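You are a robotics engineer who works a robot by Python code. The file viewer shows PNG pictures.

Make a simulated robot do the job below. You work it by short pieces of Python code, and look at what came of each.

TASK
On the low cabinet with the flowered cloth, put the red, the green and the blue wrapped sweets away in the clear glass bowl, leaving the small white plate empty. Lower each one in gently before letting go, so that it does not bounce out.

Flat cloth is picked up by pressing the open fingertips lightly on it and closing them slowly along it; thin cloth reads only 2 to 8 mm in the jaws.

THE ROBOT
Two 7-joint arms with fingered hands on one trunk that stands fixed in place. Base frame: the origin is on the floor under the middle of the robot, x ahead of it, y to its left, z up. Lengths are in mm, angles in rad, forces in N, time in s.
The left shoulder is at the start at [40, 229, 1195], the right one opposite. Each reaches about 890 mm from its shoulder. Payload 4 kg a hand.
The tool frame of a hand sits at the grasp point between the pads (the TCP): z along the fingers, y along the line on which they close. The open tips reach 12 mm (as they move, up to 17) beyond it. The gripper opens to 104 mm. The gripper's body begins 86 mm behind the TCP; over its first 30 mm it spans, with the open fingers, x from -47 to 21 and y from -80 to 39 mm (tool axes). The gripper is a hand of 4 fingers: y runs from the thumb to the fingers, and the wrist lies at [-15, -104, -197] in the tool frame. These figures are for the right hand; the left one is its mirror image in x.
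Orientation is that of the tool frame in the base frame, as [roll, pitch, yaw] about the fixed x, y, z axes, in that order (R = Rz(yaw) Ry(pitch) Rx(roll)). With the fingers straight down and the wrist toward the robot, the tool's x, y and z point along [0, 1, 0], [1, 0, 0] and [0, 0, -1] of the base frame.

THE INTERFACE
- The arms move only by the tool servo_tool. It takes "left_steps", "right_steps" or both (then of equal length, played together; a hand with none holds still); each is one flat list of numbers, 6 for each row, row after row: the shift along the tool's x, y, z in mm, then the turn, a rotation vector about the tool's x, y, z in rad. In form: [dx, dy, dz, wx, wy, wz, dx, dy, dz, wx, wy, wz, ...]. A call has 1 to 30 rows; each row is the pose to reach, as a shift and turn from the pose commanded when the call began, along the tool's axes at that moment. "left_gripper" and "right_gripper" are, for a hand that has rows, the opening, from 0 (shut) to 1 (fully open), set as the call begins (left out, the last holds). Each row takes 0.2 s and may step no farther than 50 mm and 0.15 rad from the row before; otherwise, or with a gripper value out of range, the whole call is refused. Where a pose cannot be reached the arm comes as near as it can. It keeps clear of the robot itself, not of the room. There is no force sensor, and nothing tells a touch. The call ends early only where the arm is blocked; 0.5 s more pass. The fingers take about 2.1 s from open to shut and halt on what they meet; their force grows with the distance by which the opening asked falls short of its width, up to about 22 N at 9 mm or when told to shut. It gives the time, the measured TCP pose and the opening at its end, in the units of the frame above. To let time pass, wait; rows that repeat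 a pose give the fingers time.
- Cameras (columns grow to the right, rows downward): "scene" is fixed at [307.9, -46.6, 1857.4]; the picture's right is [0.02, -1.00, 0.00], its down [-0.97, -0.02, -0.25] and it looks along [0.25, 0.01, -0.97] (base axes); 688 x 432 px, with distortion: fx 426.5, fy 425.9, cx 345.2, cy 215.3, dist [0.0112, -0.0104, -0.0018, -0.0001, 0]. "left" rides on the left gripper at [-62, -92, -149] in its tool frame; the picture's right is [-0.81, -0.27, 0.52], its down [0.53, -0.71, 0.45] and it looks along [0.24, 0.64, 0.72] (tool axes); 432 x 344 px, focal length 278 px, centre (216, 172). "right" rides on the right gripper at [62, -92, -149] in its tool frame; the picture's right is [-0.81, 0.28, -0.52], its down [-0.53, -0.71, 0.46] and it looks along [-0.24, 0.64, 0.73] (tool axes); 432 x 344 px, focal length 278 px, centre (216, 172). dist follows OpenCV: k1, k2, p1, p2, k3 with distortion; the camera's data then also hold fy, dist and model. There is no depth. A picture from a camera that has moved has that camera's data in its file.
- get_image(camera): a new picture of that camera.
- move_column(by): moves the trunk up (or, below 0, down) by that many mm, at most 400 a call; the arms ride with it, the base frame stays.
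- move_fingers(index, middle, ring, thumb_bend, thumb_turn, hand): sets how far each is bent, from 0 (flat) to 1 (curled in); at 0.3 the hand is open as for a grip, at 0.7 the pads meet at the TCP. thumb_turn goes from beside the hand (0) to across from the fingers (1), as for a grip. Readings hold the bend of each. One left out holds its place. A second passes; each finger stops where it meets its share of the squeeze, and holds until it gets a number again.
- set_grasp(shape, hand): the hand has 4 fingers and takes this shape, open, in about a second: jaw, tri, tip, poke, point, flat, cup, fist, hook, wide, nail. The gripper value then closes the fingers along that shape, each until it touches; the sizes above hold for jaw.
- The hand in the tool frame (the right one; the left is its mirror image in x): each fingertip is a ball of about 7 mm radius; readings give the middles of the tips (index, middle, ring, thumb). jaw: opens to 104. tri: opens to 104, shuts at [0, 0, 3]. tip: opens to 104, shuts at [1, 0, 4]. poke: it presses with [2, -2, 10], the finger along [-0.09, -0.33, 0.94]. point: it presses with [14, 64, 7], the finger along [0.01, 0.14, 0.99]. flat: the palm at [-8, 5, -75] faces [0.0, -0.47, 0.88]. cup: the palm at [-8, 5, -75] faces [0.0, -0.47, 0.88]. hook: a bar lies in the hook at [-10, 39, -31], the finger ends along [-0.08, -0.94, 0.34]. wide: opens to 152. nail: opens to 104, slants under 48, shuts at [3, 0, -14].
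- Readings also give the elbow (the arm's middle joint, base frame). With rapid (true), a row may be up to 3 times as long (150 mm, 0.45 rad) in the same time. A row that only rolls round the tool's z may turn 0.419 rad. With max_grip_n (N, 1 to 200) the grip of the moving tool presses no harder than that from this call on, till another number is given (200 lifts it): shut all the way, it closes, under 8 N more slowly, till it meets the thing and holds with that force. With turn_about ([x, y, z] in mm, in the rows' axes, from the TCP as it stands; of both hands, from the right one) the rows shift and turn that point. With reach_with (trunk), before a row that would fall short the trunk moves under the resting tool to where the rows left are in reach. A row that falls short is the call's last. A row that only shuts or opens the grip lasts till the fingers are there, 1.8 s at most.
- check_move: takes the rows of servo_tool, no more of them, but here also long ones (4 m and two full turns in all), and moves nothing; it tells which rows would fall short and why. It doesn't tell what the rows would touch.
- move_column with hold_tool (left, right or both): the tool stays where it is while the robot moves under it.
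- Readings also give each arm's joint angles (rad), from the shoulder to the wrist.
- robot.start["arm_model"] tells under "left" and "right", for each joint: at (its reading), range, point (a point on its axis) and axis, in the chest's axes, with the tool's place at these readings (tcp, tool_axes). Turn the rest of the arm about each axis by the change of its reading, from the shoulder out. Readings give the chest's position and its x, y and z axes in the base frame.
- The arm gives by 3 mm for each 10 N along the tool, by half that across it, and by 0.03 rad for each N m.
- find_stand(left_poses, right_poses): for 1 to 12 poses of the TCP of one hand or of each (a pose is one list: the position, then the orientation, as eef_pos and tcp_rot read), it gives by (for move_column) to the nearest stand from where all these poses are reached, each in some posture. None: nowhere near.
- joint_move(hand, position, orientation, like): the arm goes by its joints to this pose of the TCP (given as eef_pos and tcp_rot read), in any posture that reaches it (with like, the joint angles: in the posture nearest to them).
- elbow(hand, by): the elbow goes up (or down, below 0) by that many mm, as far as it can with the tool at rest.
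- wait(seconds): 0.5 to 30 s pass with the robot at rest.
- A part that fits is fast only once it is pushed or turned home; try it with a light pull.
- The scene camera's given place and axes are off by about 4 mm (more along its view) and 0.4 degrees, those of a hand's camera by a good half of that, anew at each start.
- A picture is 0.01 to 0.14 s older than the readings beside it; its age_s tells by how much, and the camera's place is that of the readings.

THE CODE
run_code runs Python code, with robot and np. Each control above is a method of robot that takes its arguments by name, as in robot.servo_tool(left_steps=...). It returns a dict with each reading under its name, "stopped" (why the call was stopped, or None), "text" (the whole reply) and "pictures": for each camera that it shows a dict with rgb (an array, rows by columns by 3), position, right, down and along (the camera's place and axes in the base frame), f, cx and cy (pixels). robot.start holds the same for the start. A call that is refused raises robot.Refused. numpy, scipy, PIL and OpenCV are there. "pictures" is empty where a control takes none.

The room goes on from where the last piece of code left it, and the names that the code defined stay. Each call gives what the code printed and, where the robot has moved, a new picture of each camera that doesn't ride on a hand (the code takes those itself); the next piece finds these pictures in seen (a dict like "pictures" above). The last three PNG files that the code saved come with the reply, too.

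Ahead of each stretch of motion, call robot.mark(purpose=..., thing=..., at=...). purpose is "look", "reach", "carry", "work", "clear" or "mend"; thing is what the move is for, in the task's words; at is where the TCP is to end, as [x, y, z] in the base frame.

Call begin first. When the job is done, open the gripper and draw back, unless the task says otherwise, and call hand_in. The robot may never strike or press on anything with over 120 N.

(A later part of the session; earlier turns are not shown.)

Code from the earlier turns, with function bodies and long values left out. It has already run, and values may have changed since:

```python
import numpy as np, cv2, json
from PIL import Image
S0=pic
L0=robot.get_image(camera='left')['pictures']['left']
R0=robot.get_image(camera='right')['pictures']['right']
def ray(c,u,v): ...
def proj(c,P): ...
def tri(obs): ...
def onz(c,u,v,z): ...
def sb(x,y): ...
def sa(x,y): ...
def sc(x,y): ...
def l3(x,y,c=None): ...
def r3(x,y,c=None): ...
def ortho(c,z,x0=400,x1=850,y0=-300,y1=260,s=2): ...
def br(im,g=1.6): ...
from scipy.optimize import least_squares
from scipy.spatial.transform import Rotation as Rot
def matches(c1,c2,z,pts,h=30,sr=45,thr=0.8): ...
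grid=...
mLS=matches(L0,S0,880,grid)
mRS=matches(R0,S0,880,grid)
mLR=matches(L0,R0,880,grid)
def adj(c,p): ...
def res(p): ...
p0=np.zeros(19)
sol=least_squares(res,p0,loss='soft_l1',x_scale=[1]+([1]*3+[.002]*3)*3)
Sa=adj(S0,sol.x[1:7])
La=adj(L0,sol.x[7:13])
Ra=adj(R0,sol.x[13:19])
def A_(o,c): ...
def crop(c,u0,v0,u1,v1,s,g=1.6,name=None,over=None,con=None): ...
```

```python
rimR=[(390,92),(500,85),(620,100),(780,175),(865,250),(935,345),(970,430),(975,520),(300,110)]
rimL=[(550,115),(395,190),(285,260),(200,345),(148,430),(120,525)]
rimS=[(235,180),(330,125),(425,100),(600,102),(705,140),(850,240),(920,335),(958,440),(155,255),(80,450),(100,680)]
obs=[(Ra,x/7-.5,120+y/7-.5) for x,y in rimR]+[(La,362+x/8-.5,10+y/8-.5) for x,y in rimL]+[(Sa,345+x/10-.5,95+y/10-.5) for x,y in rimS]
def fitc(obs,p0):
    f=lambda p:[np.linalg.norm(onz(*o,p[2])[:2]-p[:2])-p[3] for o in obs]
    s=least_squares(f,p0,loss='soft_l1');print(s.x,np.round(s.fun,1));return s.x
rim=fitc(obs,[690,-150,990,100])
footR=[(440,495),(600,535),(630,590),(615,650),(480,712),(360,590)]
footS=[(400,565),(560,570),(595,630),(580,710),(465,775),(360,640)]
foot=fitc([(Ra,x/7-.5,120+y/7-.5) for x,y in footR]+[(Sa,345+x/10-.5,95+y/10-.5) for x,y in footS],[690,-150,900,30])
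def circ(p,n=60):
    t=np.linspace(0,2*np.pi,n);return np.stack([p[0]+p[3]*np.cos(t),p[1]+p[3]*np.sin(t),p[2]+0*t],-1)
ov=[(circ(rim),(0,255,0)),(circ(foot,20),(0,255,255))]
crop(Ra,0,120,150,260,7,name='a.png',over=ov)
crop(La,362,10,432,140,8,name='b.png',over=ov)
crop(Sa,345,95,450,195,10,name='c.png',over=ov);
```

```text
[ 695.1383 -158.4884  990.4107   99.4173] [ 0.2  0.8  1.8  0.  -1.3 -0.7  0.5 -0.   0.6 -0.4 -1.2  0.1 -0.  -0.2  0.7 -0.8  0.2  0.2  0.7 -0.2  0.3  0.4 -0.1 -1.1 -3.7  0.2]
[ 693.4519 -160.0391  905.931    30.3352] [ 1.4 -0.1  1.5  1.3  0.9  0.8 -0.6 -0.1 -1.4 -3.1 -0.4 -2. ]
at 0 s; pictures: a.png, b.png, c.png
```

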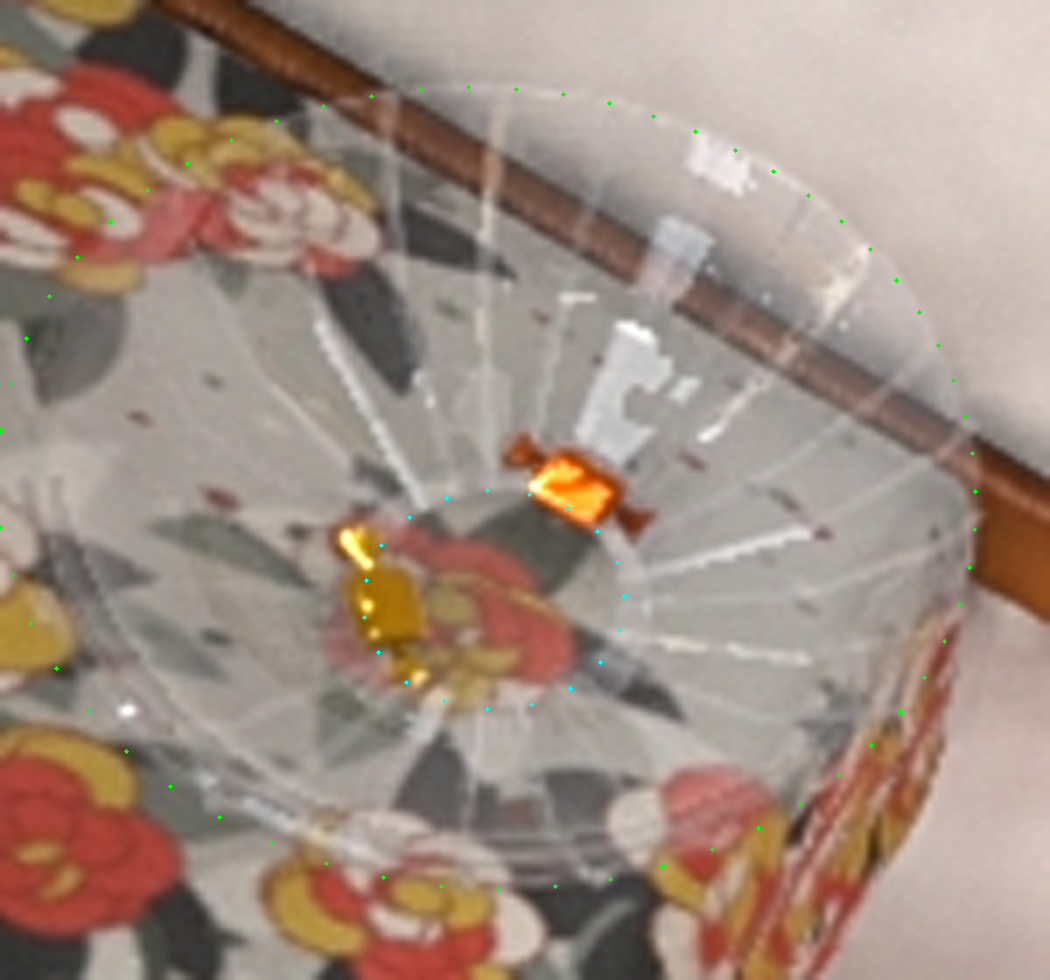

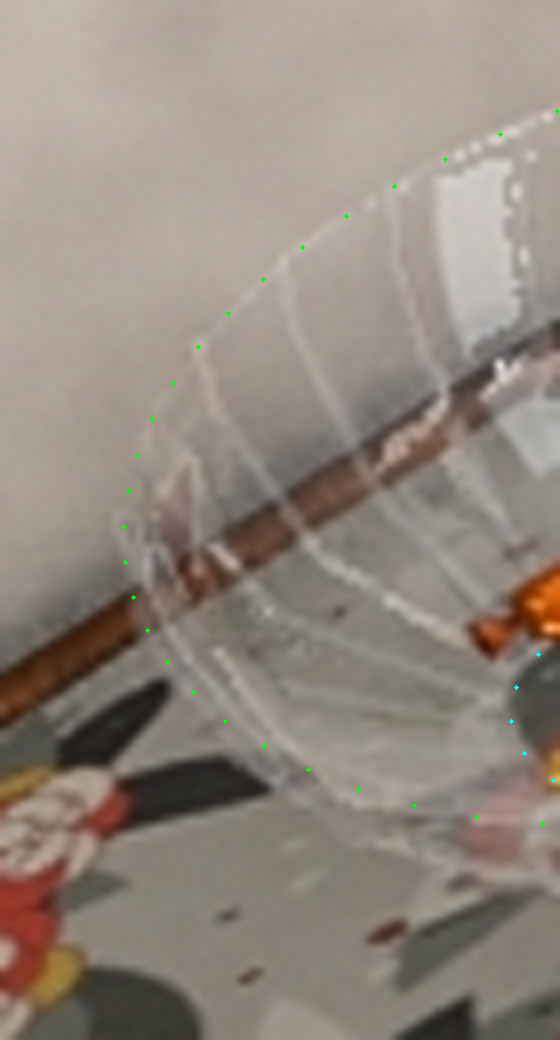

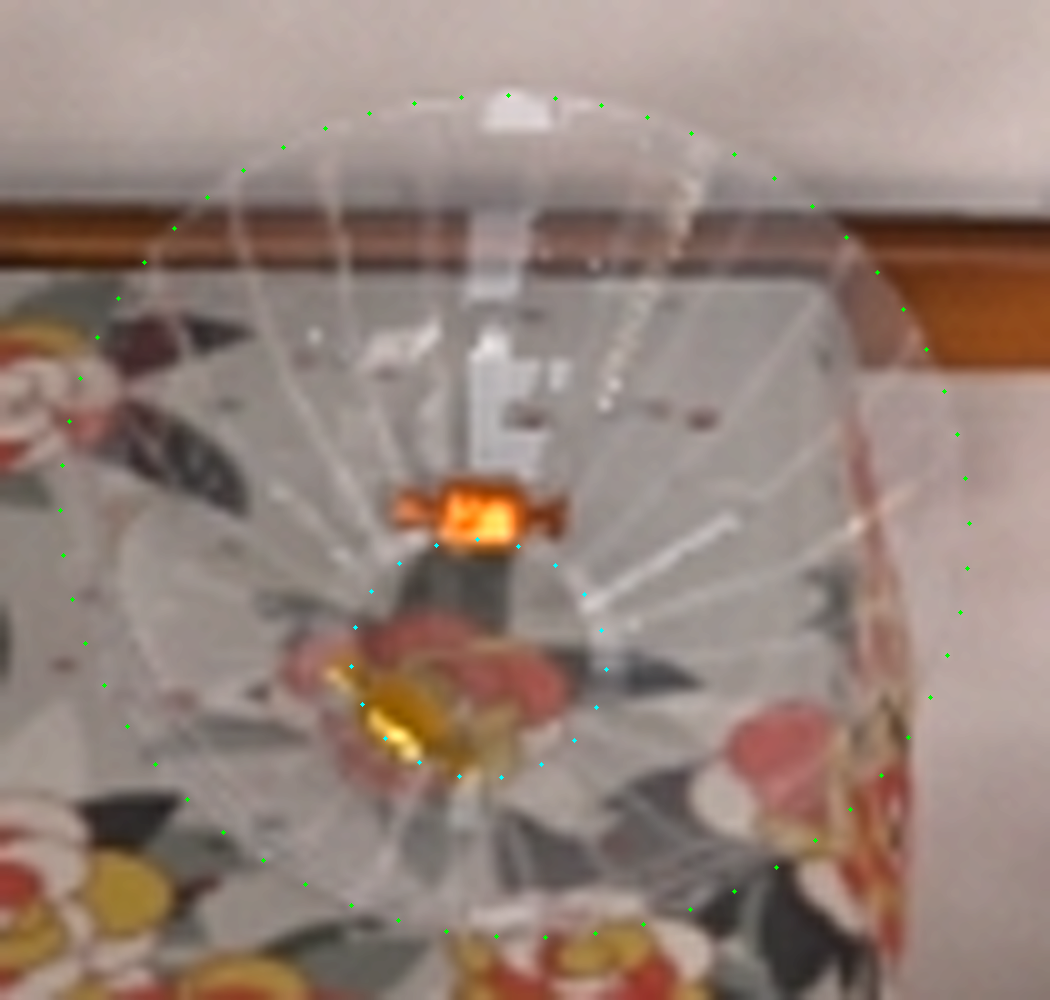

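```python
from scipy.spatial.transform import Slerp
from scipy.interpolate import PchipInterpolator, CubicSpline
def Rof(rpy): return Rot.from_euler('xyz',rpy).as_matrix()
RD=np.array([[0,1,0],[1,0,0],[0,0,-1]],float).T
def Ry(deg): return Rot.from_euler('z',deg,degrees=True).as_matrix()@RD
cmd={'p':np.array(robot.start['right_eef_pos'],float),'R':Rof(robot.start['right_tcp_rot'])}
def rows_of(poses):
    out=[]
    for p,R in poses:
        out+=list(cmd['R'].T@(np.array(p,float)-cmd['p']))+list(Rot.from_matrix(cmd['R'].T@R).as_rotvec())
    return [float(x) for x in out]
def fl(R): return list(Rot.from_matrix(R).as_euler('xyz'))
for name,p,a in (('red',[462,77,905],0),('green',[496,58,905],90),('blue',[489,101,905],90),('bowl0',[695,-159,920],0),('bowl45',[695,-159,920],45),('bowl90',[695,-159,920],90)):
    r=robot.check_move(right_steps=rows_of([(np.array(p)+[0,0,120],Ry(a)),(p,Ry(a))]))
    print(name,r['text'])
```

```text
red every row is in reach
right fingertips at the last pose, as now bent (base frame): [[517.0, 82.0, 902.0], [518.0, 65.0, 901.0], [518.0, 48.0, 905.0], [400.0, 76.0, 903.0]]
green right hand would fall short: row 1, 2 (row 1: joint 7 at its end (1 is at the shoulder); short by 152.0 mm and 0.559 rad; another posture of the arm reaches the last pose; with reach_with the robot looks for a place from which the rows are in reach)
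right fingertips at the last pose, as now bent (base frame): [[487.0, 115.0, 902.0], [504.0, 116.0, 901.0], [521.0, 116.0, 905.0], [493.0, -2.0, 903.0]]
blue right hand would fall short: row 1, 2 (row 1: joint 7 at its end (1 is at the shoulder); short by 142.0 mm and 0.489 rad; another posture of the arm reaches the last pose; with reach_with the robot looks for a place from which the rows are in reach)
right fingertips at the last pose, as now bent (base frame): [[480.0, 158.0, 902.0], [497.0, 159.0, 901.0], [514.0, 159.0, 905.0], [486.0, 41.0, 903.0]]
bowl0 every row is in reach
right fingertips at the last pose, as now bent (base frame): [[750.0, -154.0, 917.0], [751.0, -171.0, 916.0], [751.0, -188.0, 920.0], [633.0, -160.0, 918.0]]
bowl45 right hand would fall short: row 1, 2 (row 1: joint 7 at its end (1 is at the shoulder); short by 91.0 mm and 0.244 rad; another posture of the arm reaches the last pose; with reach_with the robot looks for a place from which the rows are in reach)
right fingertips at the last pose, as now bent (base frame): [[729.0, -115.0, 917.0], [742.0, -126.0, 916.0], [754.0, -138.0, 920.0], [650.0, -202.0, 918.0]]
bowl90 right hand would fall short: row 1, 2 (row 1: joint 7 at its end (1 is at the shoulder); short by 197.0 mm and 1.047 rad; no clear posture reaches the last pose from here; it does with the tool turned by [0.0, -0.524, 0.0] rad about the base axes; with reach_with the robot looks for a place from which the rows are in reach)
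right fingertips at the last pose, as now bent (base frame): [[686.0, -102.0, 917.0], [703.0, -101.0, 916.0], [720.0, -101.0, 920.0], [692.0, -219.0, 918.0]]
at 0 s; pictures: scene
```

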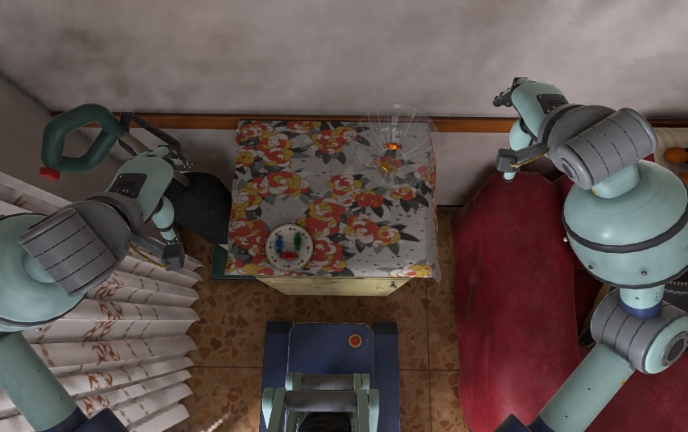

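```python
AM=robot.start['arm_model']
CP=np.array(robot.start['chest position']);CA=np.array(robot.start['chest axes']).T
def fk(side,q,dz=0):
    m=AM[side];R=np.eye(3);t=np.zeros(3);pts=[]
    for i in range(7):
        a=np.array(m['axis'][i]);a/=np.linalg.norm(a);p=np.array(m['point'][i])
        pts.append(CP+CA@(R@p+t)+[0,0,dz])
        Ri=Rot.from_rotvec(a*(q[i]-m['at'][i])).as_matrix()
        t=R@(p-Ri@p)+t;R=R@Ri
    return CP+CA@(R@np.array(m['tcp'])+t)+[0,0,dz],CA@R@np.array(m['tool_axes']).T,pts
for s in('left','right'):
    p,R,pts=fk(s,AM[s]['at']);print(p,R.round(3),np.round(pts))
def ik(side,p,R,q0,dz=0,w=2.0):
    rg=np.array(AM[side]['range'])
    def f(q):
        P,Q,_=fk(side,q,dz)
        return np.r_[P-p,300*Rot.from_matrix(Q@R.T).as_rotvec(),w*(q-q0)]
    s=least_squares(f,np.clip(q0,rg[:,0]+.03,rg[:,1]-.03),bounds=(rg[:,0]+.02,rg[:,1]-.02))
    return s.x,np.linalg.norm(s.fun[:6])
for side in('right','left'):
  for name,p in(('plate',[492,80,905]),('bowl',[695,-159,920])):
    for sg in(1,-1):
        q=np.array(AM[side]['at'])
        for a in range(0,106,15):
            q,e=ik(side,np.array(p),Ry(a*sg),q)
            print(side,name,a*sg,q.round(2),round(e,1),fk(side,q)[2][3].round())
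```

```text
[ 460.0203  187.6    1281.2299] [[-0.001  1.     0.013]
 [ 1.     0.     0.003]
 [ 0.003  0.013 -1.   ]] [[  40.  157. 1195.]
 [  40.  228. 1195.]
 [ 114.  298. 1213.]
 [ 299.  442. 1277.]
 [ 333.  374. 1350.]
 [ 353.  202. 1477.]
 [ 387.  202. 1434.]]
[ 564.0003 -282.4    1293.7064] [[ 0.001  1.     0.013]
 [ 1.    -0.001 -0.003]
 [-0.003  0.013 -1.   ]] [[  40. -158. 1195.]
 [  40. -229. 1195.]
 [ 113. -301. 1210.]
 [ 296. -452. 1265.]
 [ 362. -417. 1340.]
 [ 457. -297. 1490.]
 [ 491. -297. 1446.]]
right plate 0 [ 1.15  0.14 -1.4   1.77 -2.62  1.71 -1.68] 0.0 [ 357. -247. 1059.]
right plate 15 [ 1.17  0.22 -1.41  1.82 -2.56  1.52 -1.9 ] 0.0 [ 357. -274. 1065.]
right plate 30 [ 1.18  0.28 -1.42  1.83 -2.46  1.33 -2.14] 0.0 [ 356. -296. 1072.]
right plate 45 [ 1.2   0.33 -1.42  1.8  -2.31  1.16 -2.44] 0.0 [ 355. -312. 1079.]
right plate 60 [ 1.22  0.35 -1.41  1.74 -2.1   1.04 -2.79] 0.0 [ 355. -319. 1084.]
right plate 75 [ 1.74  0.27 -2.07  1.69 -1.58  0.46 -2.98] 10.9 [ 377. -294. 1239.]
right plate 90 [ 1.95  0.12 -2.36  1.78 -1.57  0.13 -2.98] 57.7 [ 368. -251. 1302.]
right plate 105 [ 1.98 -0.04 -2.55  1.45 -2.84 -0.58 -1.79] 16.3 [ 365. -198. 1309.]
right plate 0 [ 1.15  0.14 -1.4   1.77 -2.62  1.71 -1.68] 0.0 [ 357. -247. 1059.]
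right plate -15 [ 1.13  0.06 -1.38  1.7  -2.66  1.88 -1.49] 0.0 [ 355. -219. 1053.]
right plate -30 [ 1.18 -0.02 -1.43  1.59 -2.58  1.99 -1.25] 0.0 [ 359. -194. 1067.]
right plate -45 [ 1.33 -0.08 -1.58  1.47 -2.31  1.99 -0.91] 0.0 [ 371. -171. 1114.]
right plate -60 [ 1.42 -0.15 -1.67  1.32 -2.08  1.99 -0.67] 0.0 [ 371. -147. 1141.]
right plate -75 [ 1.47 -0.22 -1.73  1.16 -1.89  1.99 -0.47] 0.0 [ 367. -124. 1156.]
right plate -90 [ 1.49 -0.29 -1.79  1.   -1.71  1.99 -0.31] 0.0 [ 361. -104. 1164.]
right plate -105 [ 1.51 -0.34 -1.84  0.82 -1.54  1.99 -0.16] 0.0 [ 354.  -86. 1168.]
right bowl 0 [ 1.21  0.49 -1.2   1.32 -2.38  1.21 -2.33] 0.0 [ 341. -368. 1095.]
right bowl 15 [ 1.21  0.53 -1.18  1.29 -2.21  1.09 -2.66] 0.0 [ 336. -378. 1096.]
right bowl 30 [ 1.39  0.57 -1.49  1.21 -1.8   0.86 -2.98] 0.2 [ 342. -389. 1143.]
right bowl 45 [ 1.69  0.57 -2.03  1.36 -1.57  0.53 -2.98] 49.1 [ 344. -393. 1219.]
right bowl 60 [ 1.86  0.51 -2.36  1.49 -1.57  0.26 -2.98] 97.7 [ 344. -378. 1265.]
right bowl 75 [ 1.94  0.45 -2.55  1.57 -1.7   0.04 -2.98] 138.4 [ 346. -363. 1287.]
right bowl 90 [ 1.42  0.13 -2.55  0.05 -2.84 -1.46 -1.79] 71.1 [ 377. -257. 1120.]
right bowl 105 [ 1.43  0.13 -2.55  0.05 -2.84 -1.57 -1.97] 89.9 [ 377. -256. 1121.]
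right bowl 0 [ 1.21  0.49 -1.2   1.32 -2.38  1.21 -2.33] 0.0 [ 341. -368. 1095.]
right bowl -15 [ 1.22  0.44 -1.21  1.3  -2.5   1.36 -2.06] 0.0 [ 348. -349. 1094.]
right bowl -30 [ 1.23  0.36 -1.21  1.24 -2.58  1.51 -1.84] 0.0 [ 357. -325. 1094.]
right bowl -45 [ 1.24  0.27 -1.2   1.12 -2.62  1.64 -1.64] 0.0 [ 365. -295. 1097.]
right bowl -60 [ 1.27  0.17 -1.19  0.95 -2.65  1.75 -1.47] 0.0 [ 372. -260. 1103.]
right bowl -75 [ 1.31  0.04 -1.16  0.7  -2.66  1.8  -1.33] 0.0 [ 377. -216. 1117.]
right bowl -90 [ 1.41 -0.18 -1.14  0.19 -2.66  1.71 -1.24] 4.2 [ 372. -140. 1155.]
right bowl -105 [ 1.41 -0.18 -1.11  0.18 -2.63  1.81 -1.03] 25.4 [ 373. -142. 1157.]
left plate 0 [ 1.16  0.62 -1.41  2.09  0.61 -1.57  1.4 ] 0.0 [ 316.  403. 1082.]
left plate 15 [ 1.15  0.53 -1.39  2.06  0.58 -1.77  1.62] 0.0 [ 327.  377. 1072.]
left plate 30 [ 1.12  0.44 -1.36  1.99  0.57 -1.96  1.82] 0.0 [ 335.  349. 1061.]
left plate 45 [ 1.3   0.39 -1.55  1.9   0.79 -1.99  2.18] 0.0 [ 359.  330. 1108.]
left plate 60 [ 1.42  0.32 -1.67  1.79  1.02 -1.99  2.48] 0.0 [ 373.  307. 1143.]
left plate 75 [ 1.49  0.25 -1.74  1.68  1.21 -1.99  2.72] 0.0 [ 379.  286. 1161.]
left plate 90 [ 1.52  0.21 -1.77  1.56  1.38 -1.99  2.92] 0.0 [ 383.  270. 1171.]
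left plate 105 [ 1.53  0.15 -1.8   1.35  1.53 -1.99  2.98] 21.5 [ 385.  251. 1174.]
left plate 0 [ 1.16  0.62 -1.41  2.09  0.61 -1.57  1.4 ] 0.0 [ 316.  403. 1082.]
left plate -15 [ 1.18  0.69 -1.42  2.1   0.68 -1.35  1.16] 0.0 [ 305.  425. 1091.]
left plate -30 [ 1.2   0.75 -1.43  2.07  0.8  -1.15  0.87] 0.0 [ 296.  441. 1101.]
left plate -45 [ 1.23  0.78 -1.44  2.01  1.   -0.99  0.52] 0.0 [ 291.  450. 1109.]
left plate -60 [ 1.24  0.79 -1.43  1.93  1.25 -0.92  0.1 ] 0.0 [ 292.  451. 1112.]
left plate -75 [ 1.22  0.76 -1.39  1.83  1.5  -0.96 -0.32] 0.0 [ 296.  443. 1108.]
left plate -90 [ 1.21  0.71 -1.34  1.72  1.69 -1.07 -0.69] 0.0 [ 306.  429. 1102.]
left plate -105 [ 1.21  0.64 -1.32  1.6   1.82 -1.23 -1.  ] 0.0 [ 318.  410. 1099.]
left bowl 0 [ 1.42 -0.38 -1.56  0.43  0.93 -1.04  0.99] 9.7 [ 345.   72. 1151.]
left bowl 15 [ 1.42 -0.38 -1.57  0.49  0.83 -1.19  1.28] 24.8 [ 345.   72. 1150.]
left bowl 30 [ 1.42 -0.38 -1.57  0.52  0.8  -1.33  1.53] 43.8 [ 345.   72. 1150.]
left bowl 45 [ 1.43 -0.38 -1.57  0.54  0.81 -1.46  1.76] 65.0 [ 345.   72. 1151.]
left bowl 60 [ 1.43 -0.38 -1.57  0.54  0.85 -1.57  1.97] 86.7 [ 346.   72. 1153.]
left bowl 75 [ 1.44 -0.38 -1.57  0.53  0.93 -1.67  2.18] 107.7 [ 346.   72. 1157.]
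left bowl 90 [ 1.46 -0.38 -1.57  0.5   1.04 -1.74  2.39] 126.9 [ 347.   72. 1160.]
left bowl 105 [ 1.47 -0.38 -1.57  0.47  1.16 -1.79  2.62] 143.3 [ 347.   72. 1164.]
left bowl 0 [ 1.42 -0.38 -1.56  0.43  0.93 -1.04  0.99] 9.7 [ 345.   72. 1151.]
left bowl -15 [ 1.42 -0.38 -1.51  0.35  1.06 -0.92  0.61] 0.5 [ 345.   72. 1151.]
left bowl -30 [ 1.41 -0.35 -1.41  0.33  1.19 -0.86  0.21] 0.1 [ 350.   81. 1149.]
left bowl -45 [ 1.41 -0.38 -1.29  0.19  1.38 -0.85 -0.29] 5.5 [ 346.   73. 1154.]
left bowl -60 [ 1.4  -0.36 -1.19  0.18  1.48 -0.92 -0.65] 18.3 [ 351.   82. 1154.]
left bowl -75 [ 1.4  -0.34 -1.11  0.18  1.55 -1.01 -0.96] 35.6 [ 354.   89. 1155.]
left bowl -90 [ 1.4  -0.32 -1.06  0.18  1.58 -1.13 -1.22] 55.7 [ 356.   93. 1156.]
left bowl -105 [ 1.4  -0.32 -1.03  0.18  1.59 -1.25 -1.45] 77.2 [ 357.   95. 1157.]
at 0 s; pictures: none, as the robot has not moved
```

```python
CM={s:{'p':np.array(robot.start[s+'_eef_pos'],float),'R':Rof(robot.start[s+'_tcp_rot'])} for s in('left','right')}
def rows_of(poses,s):
    c=CM[s];out=[]
    for p,R in poses:
        out+=list(c['R'].T@(np.array(p,float)-c['p']))+list(Rot.from_matrix(c['R'].T@R).as_rotvec())
    return [float(x) for x in out]
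for a in (0,-15,-25,-35,-45):
  for ext in (0,15,30):
    B=np.array([695+ext*.85,-159-ext*.53,920])
    r=robot.check_move(left_steps=rows_of([([480,80,1000],Ry(0)),([600,-40,1020],Ry(a)),(B+[0,0,100],Ry(a)),(B,Ry(a))],'left'))
    print(a,ext,r['text'].split('\n')[0])
print(robot.find_stand(left_poses=[[462,77,905]+fl(Ry(0)),[496,58,905]+fl(Ry(-90)),[695,-159,920]+fl(Ry(-25)),[695,-159,1020]+fl(Ry(-25))])['text'])
st=robot.start
ov=[]
for s in('left','right'):
    ov.append((CM[s]['p']+np.array(st[s+'_fingertips'])@CM[s]['R'].T,(255,0,0)))
crop(Sa,100,50,600,300,3,name='a.png',over=ov)
crop(La,150,130,300,344,5,name='b.png',over=ov);
```

```text
0 0 left hand would fall short: row 3, 4 (row 3: joint 2 at its end (1 is at the shoulder); short by 5.0 mm and 0.0 rad; no clear posture reaches the last pose from here; it does with the tool turned by [0.0, -0.524, 0.0] rad about the base axes; with reach_with the robot looks for a place from which the rows are in reach)
0 15 left hand would fall short: row 3, 4 (row 3: joint 2 at its end (1 is at the shoulder); short by 20.0 mm and 0.0 rad; no clear posture reaches the last pose from here; it does with the tool turned by [-0.367, -0.367, 0.0] rad about the base axes; with reach_with the robot looks for a place from which the rows are in reach)
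0 30 left hand would fall short: row 3, 4 (row 3: joint 2 at its end (1 is at the shoulder); short by 36.0 mm and 0.0 rad; no clear posture reaches the last pose from here; with reach_with the robot looks for a place from which the rows are in reach)
-15 0 every row is in reach
-15 15 left hand would fall short: row 3, 4 (row 3: joint 2 at its end (1 is at the shoulder); short by 10.0 mm and 0.0 rad; no clear posture reaches the last pose from here; it does with the tool turned by [-0.14, -0.506, 0.0] rad about the base axes; with reach_with the robot looks for a place from which the rows are in reach)
-15 30 left hand would fall short: row 3, 4 (row 3: joint 2 at its end (1 is at the shoulder); short by 25.0 mm and 0.0 rad; no clear posture reaches the last pose from here; with reach_with the robot looks for a place from which the rows are in reach)
-25 0 every row is in reach
-25 15 left hand would fall short: row 3, 4 (row 3: joint 2 at its end (1 is at the shoulder); short by 8.0 mm and 0.0 rad; no clear posture reaches the last pose from here; it does with the tool turned by [-0.227, -0.471, 0.0] rad about the base axes; with reach_with the robot looks for a place from which the rows are in reach)
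-25 30 left hand would fall short: row 3, 4 (row 3: joint 2 at its end (1 is at the shoulder); short by 24.0 mm and 0.0 rad; no clear posture reaches the last pose from here; with reach_with the robot looks for a place from which the rows are in reach)
-35 0 every row is in reach
-35 15 left hand would fall short: row 3, 4 (row 3: joint 2 at its end (1 is at the shoulder); short by 12.0 mm and 0.0 rad; no clear posture reaches the last pose from here; it does with the tool turned by [-0.297, -0.436, 0.0] rad about the base axes; with reach_with the robot looks for a place from which the rows are in reach)
-35 30 left hand would fall short: row 3, 4 (row 3: joint 2 at its end (1 is at the shoulder); short by 28.0 mm and 0.0 rad; no clear posture reaches the last pose from here; with reach_with the robot looks for a place from which the rows are in reach)
-45 0 left hand would fall short: row 4 (row 4: joint 2 at its end (1 is at the shoulder); short by 40.0 mm and 0.0 rad; the last pose is in reach with the trunk moved by -50.0 mm; with reach_with the robot looks for a place from which the rows are in reach)
-45 15 left hand would fall short: row 3, 4 (row 3: joint 2 at its end (1 is at the shoulder); short by 17.0 mm and 0.0 rad; no clear posture reaches the last pose from here; it does with the tool turned by [0.0, -0.524, 0.0] rad about the base axes; with reach_with the robot looks for a place from which the rows are in reach)
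-45 30 left hand would fall short: row 3, 4 (row 3: the arm is stretched; short by 33.0 mm and 0.0 rad; no clear posture reaches the last pose from here; with reach_with the robot looks for a place from which the rows are in reach)
by: None
at 0 s; pictures: scene, a.png, b.png
```

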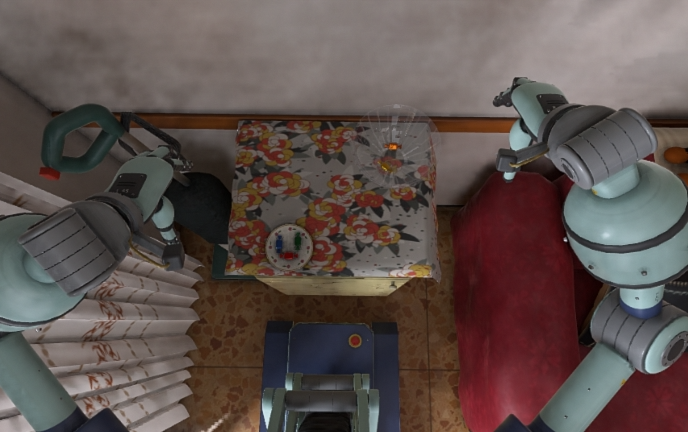

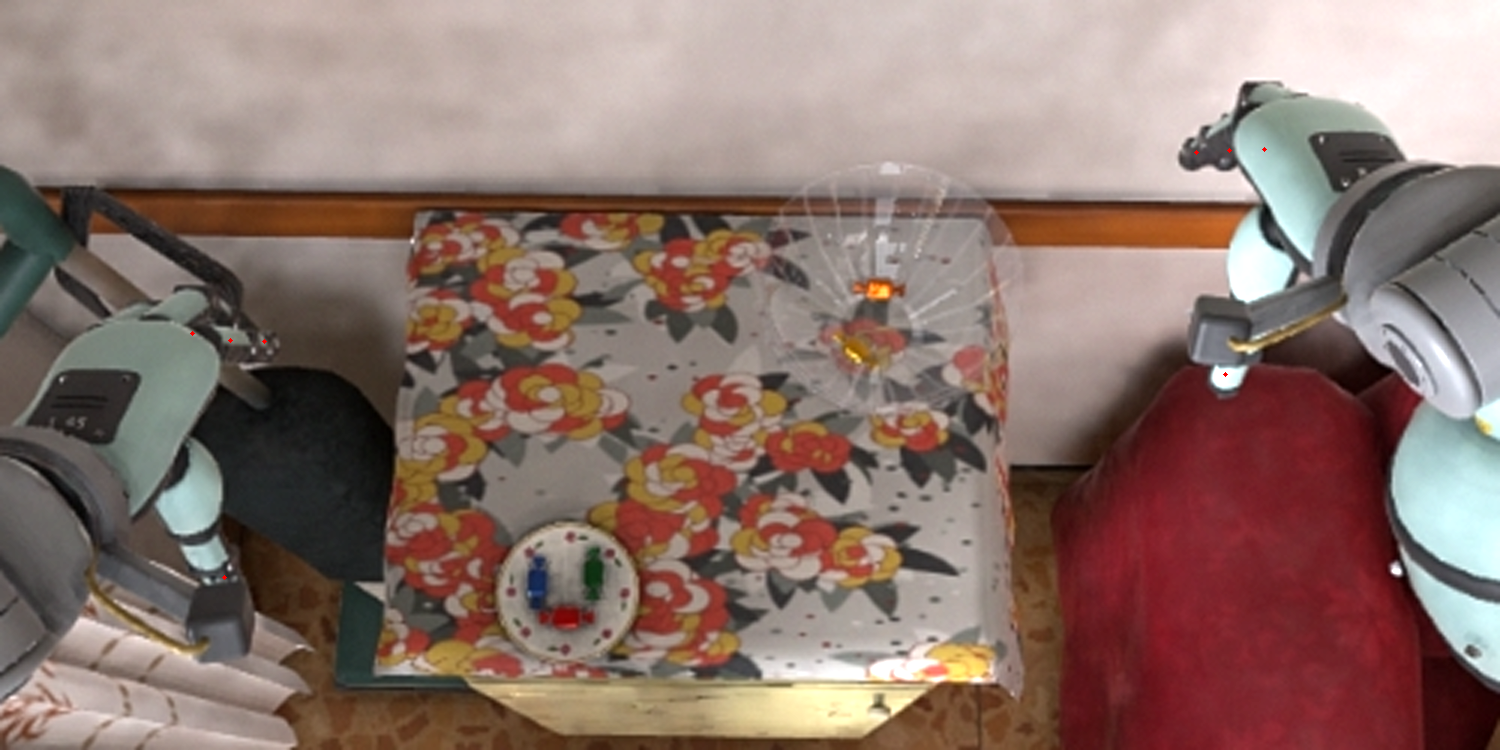

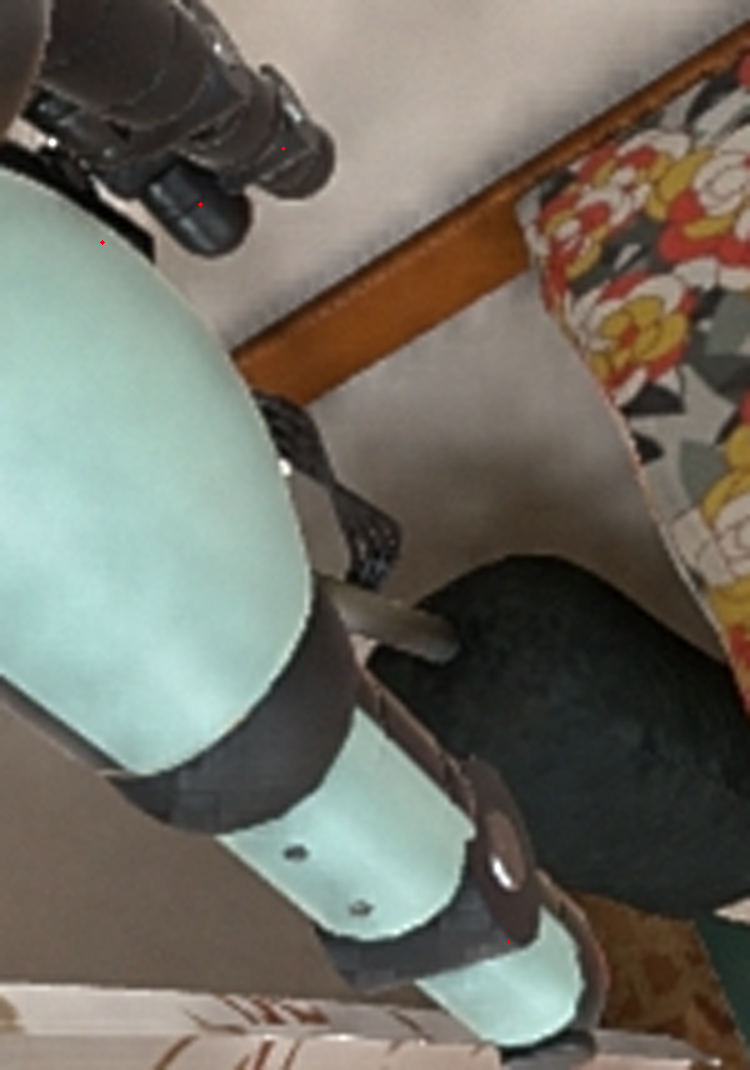

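```python
def Rt(yaw,tilt): # lean about the pinch axis (tool y)
    return Ry(yaw)@Rot.from_euler('y',-tilt,degrees=True).as_matrix()
print(Rt(90,15).round(2))
for name,p in(('green',[496,58,903]),('blue',[489,101,903])):
  for yaw,t in((90,10),(90,15),(90,20),(90,25),(85,10),(85,15),(80,5),(80,10),(70,0),(75,0)):
    p=np.array(p)
    seq=[([462,77,1000],Ry(0)),([462,77,903],Ry(0)),([500,40,1010],Ry(0)),([695,-159,1020],Ry(0)),([695,-159,920],Ry(0)),([695,-159,1020],Ry(0)),([580,-40,1020],Rt(yaw/2,t/2)),(p+[0,0,60],Rt(yaw,t)),(p,Rt(yaw,t))]
    r=robot.check_move(right_steps=rows_of(seq,'right'))
    q,e=ik('right',p-Rt(yaw,t)@np.array([0,18,9]),Rt(yaw,t),np.array([1.2,.33,-1.42,1.8,-2.31,1.16,-2.44]))
    print(name,yaw,t,r['text'].split('\n')[0][:150],q.round(2),round(e,1))
```

```text
[[-0.97  0.    0.26]
 [ 0.    1.   -0.  ]
 [-0.26  0.   -0.97]]
green 90 10 right hand would fall short: row 8, 9 (row 8: joint 7 at its end (1 is at the shoulder); short by 59.0 mm and 0.349 rad; another posture of the arm re [ 2.08  0.09 -2.55  1.74 -2.8  -0.16 -1.79] 0.1
green 90 15 right hand would fall short: row 8 (row 8: joint 3 at its end (1 is at the shoulder); short by 22.0 mm and 0.14 rad; another posture of the arm reache [ 2.08  0.11 -2.53  1.81 -2.33 -0.04 -2.32] 0.1
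green 90 20 every row is in reach [ 1.85  0.35 -2.19  1.87 -1.98  0.34 -2.98] 0.1
green 90 25 every row is in reach [ 1.68  0.44 -2.    1.92 -2.19  0.53 -2.98] 0.1
green 85 10 right hand would fall short: row 8, 9 (row 8: joint 7 at its end (1 is at the shoulder); short by 45.0 mm and 0.244 rad; another posture of the arm re [ 2.09  0.08 -2.55  1.78 -2.71 -0.08 -1.81] 0.2
green 85 15 right hand would fall short: row 8 (row 8: joint 7 at its end (1 is at the shoulder); short by 8.0 mm and 0.052 rad; another posture of the arm reache [ 1.86  0.33 -2.2   1.84 -1.85  0.35 -2.98] 0.2
green 80 5 right hand would fall short: row 8, 9 (row 8: joint 7 at its end (1 is at the shoulder); short by 36.0 mm and 0.175 rad; another posture of the arm re [ 1.95  0.25 -2.32  1.81 -1.58  0.23 -2.98] 15.5
green 80 10 right hand would fall short: row 8 (row 8: joint 7 at its end (1 is at the shoulder); short by 8.0 mm and 0.035 rad; another posture of the arm reache [ 1.85  0.33 -2.18  1.81 -1.72  0.37 -2.98] 0.4
green 70 0 every row is in reach [ 1.57  0.44 -1.83  1.76 -1.72  0.68 -2.98] 0.3
green 75 0 right hand would fall short: row 8, 9 (row 8: joint 7 at its end (1 is at the shoulder); short by 29.0 mm and 0.122 rad; another posture of the arm re [ 1.81  0.35 -2.14  1.78 -1.58  0.41 -2.98] 15.7
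blue 90 10 right hand would fall short: row 8, 9 (row 8: joint 7 at its end (1 is at the shoulder); short by 75.0 mm and 0.332 rad; another posture of the arm re [ 2.09 -0.04 -2.55  1.69 -2.55 -0.15 -1.93] 0.1
blue 90 15 right hand would fall short: row 8, 9 (row 8: joint 7 at its end (1 is at the shoulder); short by 38.0 mm and 0.175 rad; another posture of the arm re [ 2.04  0.05 -2.44  1.76 -1.63  0.05 -2.98] 1.3
blue 90 20 every row is in reach [ 1.74  0.29 -2.05  1.82 -2.    0.47 -2.98] 0.1
blue 90 25 every row is in reach [ 1.59  0.35 -1.89  1.87 -2.2   0.64 -2.98] 0.1
blue 85 10 right hand would fall short: row 8, 9 (row 8: joint 7 at its end (1 is at the shoulder); short by 37.0 mm and 0.157 rad; another posture of the arm re [ 1.98  0.11 -2.35  1.76 -1.58  0.17 -2.98] 6.9
blue 85 15 every row is in reach [ 1.71  0.29 -2.    1.79 -1.91  0.53 -2.98] 0.1
blue 80 5 right hand would fall short: row 8, 9 (row 8: joint 7 at its end (1 is at the shoulder); short by 28.0 mm and 0.105 rad; another posture of the arm re [ 1.86  0.2  -2.2   1.74 -1.58  0.34 -2.98] 8.9
blue 80 10 every row is in reach [ 1.64  0.31 -1.91  1.76 -1.85  0.62 -2.98] 0.2
blue 70 0 every row is in reach [ 1.32  0.35 -1.5   1.71 -1.91  0.94 -2.98] 0.1
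blue 75 0 right hand would fall short: row 8, 9 (row 8: joint 7 at its end (1 is at the shoulder); short by 11.0 mm and 0.035 rad; another posture of the arm re [ 1.73  0.27 -2.03  1.71 -1.58  0.5  -2.98] 7.3
at 0 s; pictures: scene
```

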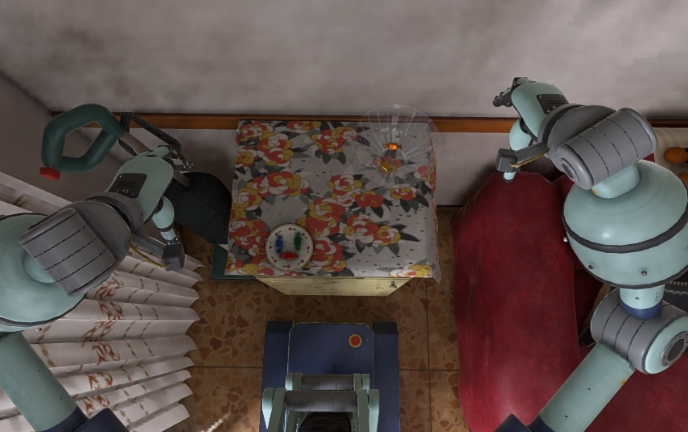

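```python
def Rl(yaw,lean=0): return Ry(yaw)@Rot.from_euler('x',-lean,degrees=True).as_matrix()
print(Rl(0,8).round(2))
for B in([690,-190,920],[712,-185,920],[700,-150,920]):
    B=np.array(B)
    r=robot.check_move(left_steps=rows_of([([480,80,1000],Ry(0)),([600,-40,1020],Rl(-15,4)),(B+[0,0,100],Rl(-25,9)),(B,Rl(-25,9))],'left'))
    print(B,r['text'].split('\n')[0][:150])
def path(way,s='left',v=32,w=0.10,nmin=3):
    """smooth eased path from the commanded pose through waypoints [(p,R)]"""
    c=CM[s];P=[c['p']]+[np.array(a,float) for a,_ in way];Rs=[c['R']]+[b for _,b in way]
    rv=[Rot.from_matrix(R@Rs[0].T).as_rotvec() for R in Rs]
    d=[max(np.linalg.norm(P[i+1]-P[i])/v,np.linalg.norm(rv[i+1]-rv[i])/w,1e-3) for i in range(len(way))]
    u=np.r_[0,np.cumsum(d)];X=np.c_[np.array(P),np.array(rv)]
    f=PchipInterpolator(u,X) if len(way)>1 else (lambda t:X[0]+np.outer(t/u[-1],X[1]-X[0]))
    n=max(nmin,int(np.ceil(u[-1]))+2)
    k=np.arange(n)+.5;sp=np.minimum(1,np.minimum(k,n-k)/2.2);t=np.cumsum(sp)/sp.sum()*u[-1]
    return [(x[:3],Rot.from_rotvec(x[3:]).as_matrix()@Rs[0]) for x in f(t)]
last={}
def show(r,s='left'):
    last.update(r)
    print('t',r['time_s'],'stopped',r['stopped'],'pos',r[s+'_eef_pos'],'cmd',CM[s]['p'].round(1),'roterr',Rot.from_matrix(Rof(r[s+'_tcp_rot'])@CM[s]['R'].T).as_rotvec().round(3),'w',r[s+'_grip_width'],'\n tips',r[s+'_fingertips'],'\n q',r[s+'_joint angles'],'chest',r.get('chest position'))
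def go(poses,s='left',grip=None,check=True,**kw):
    rows=rows_of(poses,s)
    if check:
        t=robot.check_move(**{s+'_steps':rows})['text']
        if not t.startswith('every row'): print(t);raise RuntimeError('not in reach')
    a={s+'_steps':rows};a.update(kw)
    if grip is not None:a[s+'_gripper']=grip
    r=robot.servo_tool(**a)
    CM[s]={'p':np.array(poses[-1][0],float),'R':poses[-1][1]}
    show(r,s)
    if r['stopped'] or 'short' in r['text']: print(r['text'])
    return r
def shot(cam='left'): return robot.get_image(camera=cam)['pictures'][cam]
robot.mark(purpose='reach',thing='red wrapped sweet',at=[462,77,905])
r=go(path([([462,77,975],Ry(0))]))
L1=shot()
Image.fromarray(br(L1['rgb'],1.4)).resize((1296,1032),Image.BICUBIC).save('a.png')
```

```text
[[ 0.    0.99  0.14]
 [ 1.    0.    0.  ]
 [ 0.    0.14 -0.99]]
[ 690 -190  920] every row is in reach
[ 712 -185  920] every row is in reach
[ 700 -150  920] every row is in reach
t 3.4 stopped None pos [461.6, 78.6, 975.1] cmd [462.  77. 975.] roterr [ 0.001  0.001 -0.002] w 103.6 
 tips [[-6.1, 58.1, 2.6], [11.0, 59.2, 3.8], [28.1, 60.6, -0.2], [-0.5, -59.1, 1.7]] 
 q [1.456, 0.635, -1.508, 2.285, 0.838, -1.663, 1.593] chest [16.4, -0.5, 1195.1]
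at 3 s; pictures: scene, a.png
```

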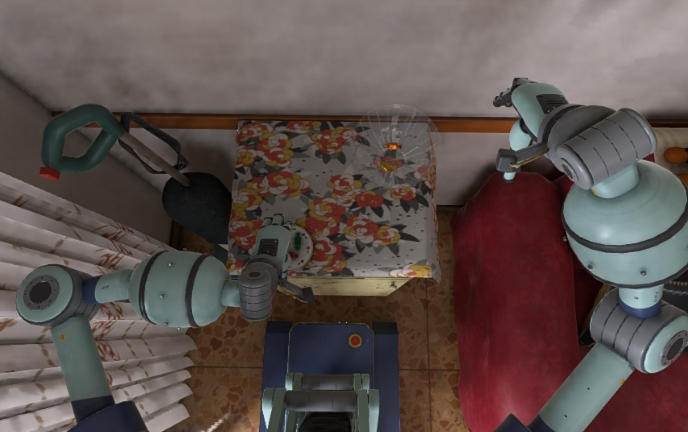

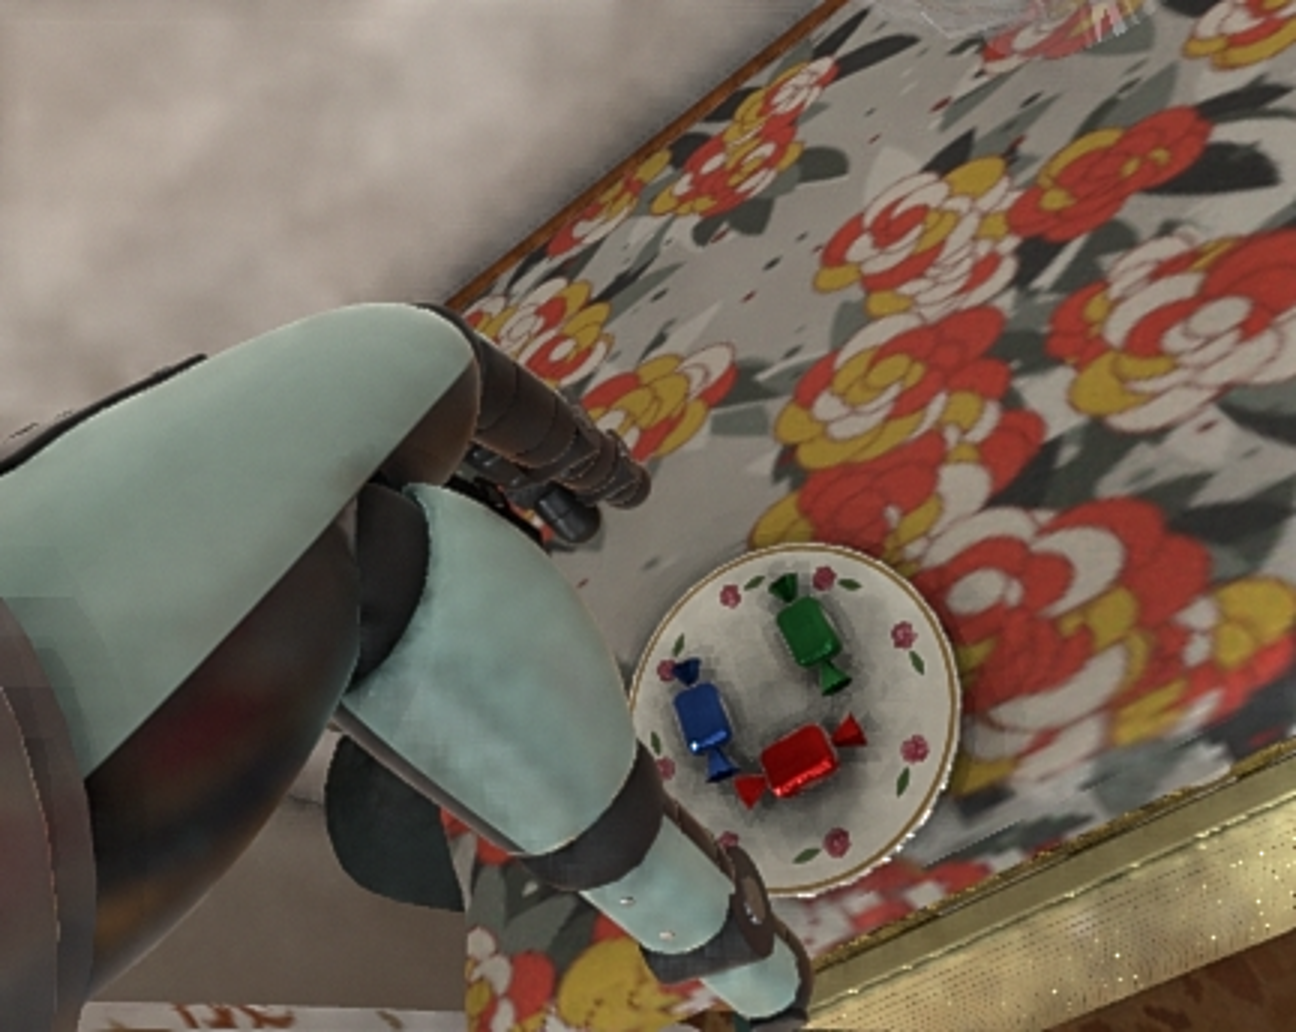

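```python
grid2=[(u,v) for u in range(120,1000,30) for v in range(130,840,30) if not (np.hypot(u-360,v-735)<165)]
mLL=matches(L1,L0,886,grid2,h=24,thr=.85);mL1S=matches(L1,S0,886,grid2,h=24,thr=.85)
print(len(mLL),len(mL1S))
def adjH(c,p): # error in the camera's own axes
    c=dict(c);B=np.array([c['right'],c['down'],c['along']]).T
    R=Rot.from_rotvec(B@p[3:6]).as_matrix();c['position']=c['position']+B@p[:3]
    for k in('right','down','along'):c[k]=R@c[k]
    return c
def res(p):
    z=p[0];S=adj(S0,p[1:7]);L=adj(adjH(L0,p[7:13]),p[19:25]);R=adjH(R0,p[13:19]);M=adj(adjH(L1,p[7:13]),p[25:31]);r=[]
    for m,a,b in((mLS,L,S),(mRS,R,S),(mLR,L,R),(mLL,M,L),(mL1S,M,S)):
        for q in m[::2]: r+=list((onz(a,*q[0],z)-onz(b,*q[1],z))[:2]/0.7)
    r+=list(p[1:4]/4)+list(p[4:7]/0.006)+list(p[7:10]/2.5)+list(p[10:13]/0.005)+list(p[13:16]/2.5)+list(p[16:19]/0.005)
    r+=list(p[19:22]/.5)+list(p[22:25]/.002)+list(p[25:28]/.5)+list(p[28:31]/.002)
    return np.array(r)
p0=np.zeros(31);p0[0]=886
sol=least_squares(res,p0,loss='soft_l1',x_scale=[1]+([1]*3+[.002]*3)*5)
print(sol.x,np.std(sol.fun),np.sqrt(np.diag(np.linalg.inv(sol.jac.T@sol.jac)))[0])
ZT=sol.x[0];EL=sol.x[7:13];Sa=adj(S0,sol.x[1:7]);La=adj(adjH(L0,EL),sol.x[19:25]);Ra=adjH(R0,sol.x[13:19]);L1a=adj(adjH(L1,EL),sol.x[25:31])
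crop(L1a,205,175,325,305,9,name='a.png',g=1.7)
crop(La,355,225,432,310,13,name='b.png',g=1.9);
```

```text
199 278
[875.5178  -1.3555  -4.815    2.2936  -0.0011  -0.0084  -0.0047  -0.643    0.4582   4.2464  -0.0028  -0.0053  -0.0049   0.1769   0.2552  -1.0414
   0.0002  -0.0018   0.001    0.2807   0.2337  -0.4002   0.002   -0.0006   0.0017  -0.2113  -0.1713   0.2955  -0.0016   0.0004  -0.0004] 0.829362160396865 2.899127763118866
at 3 s; pictures: a.png, b.png
```

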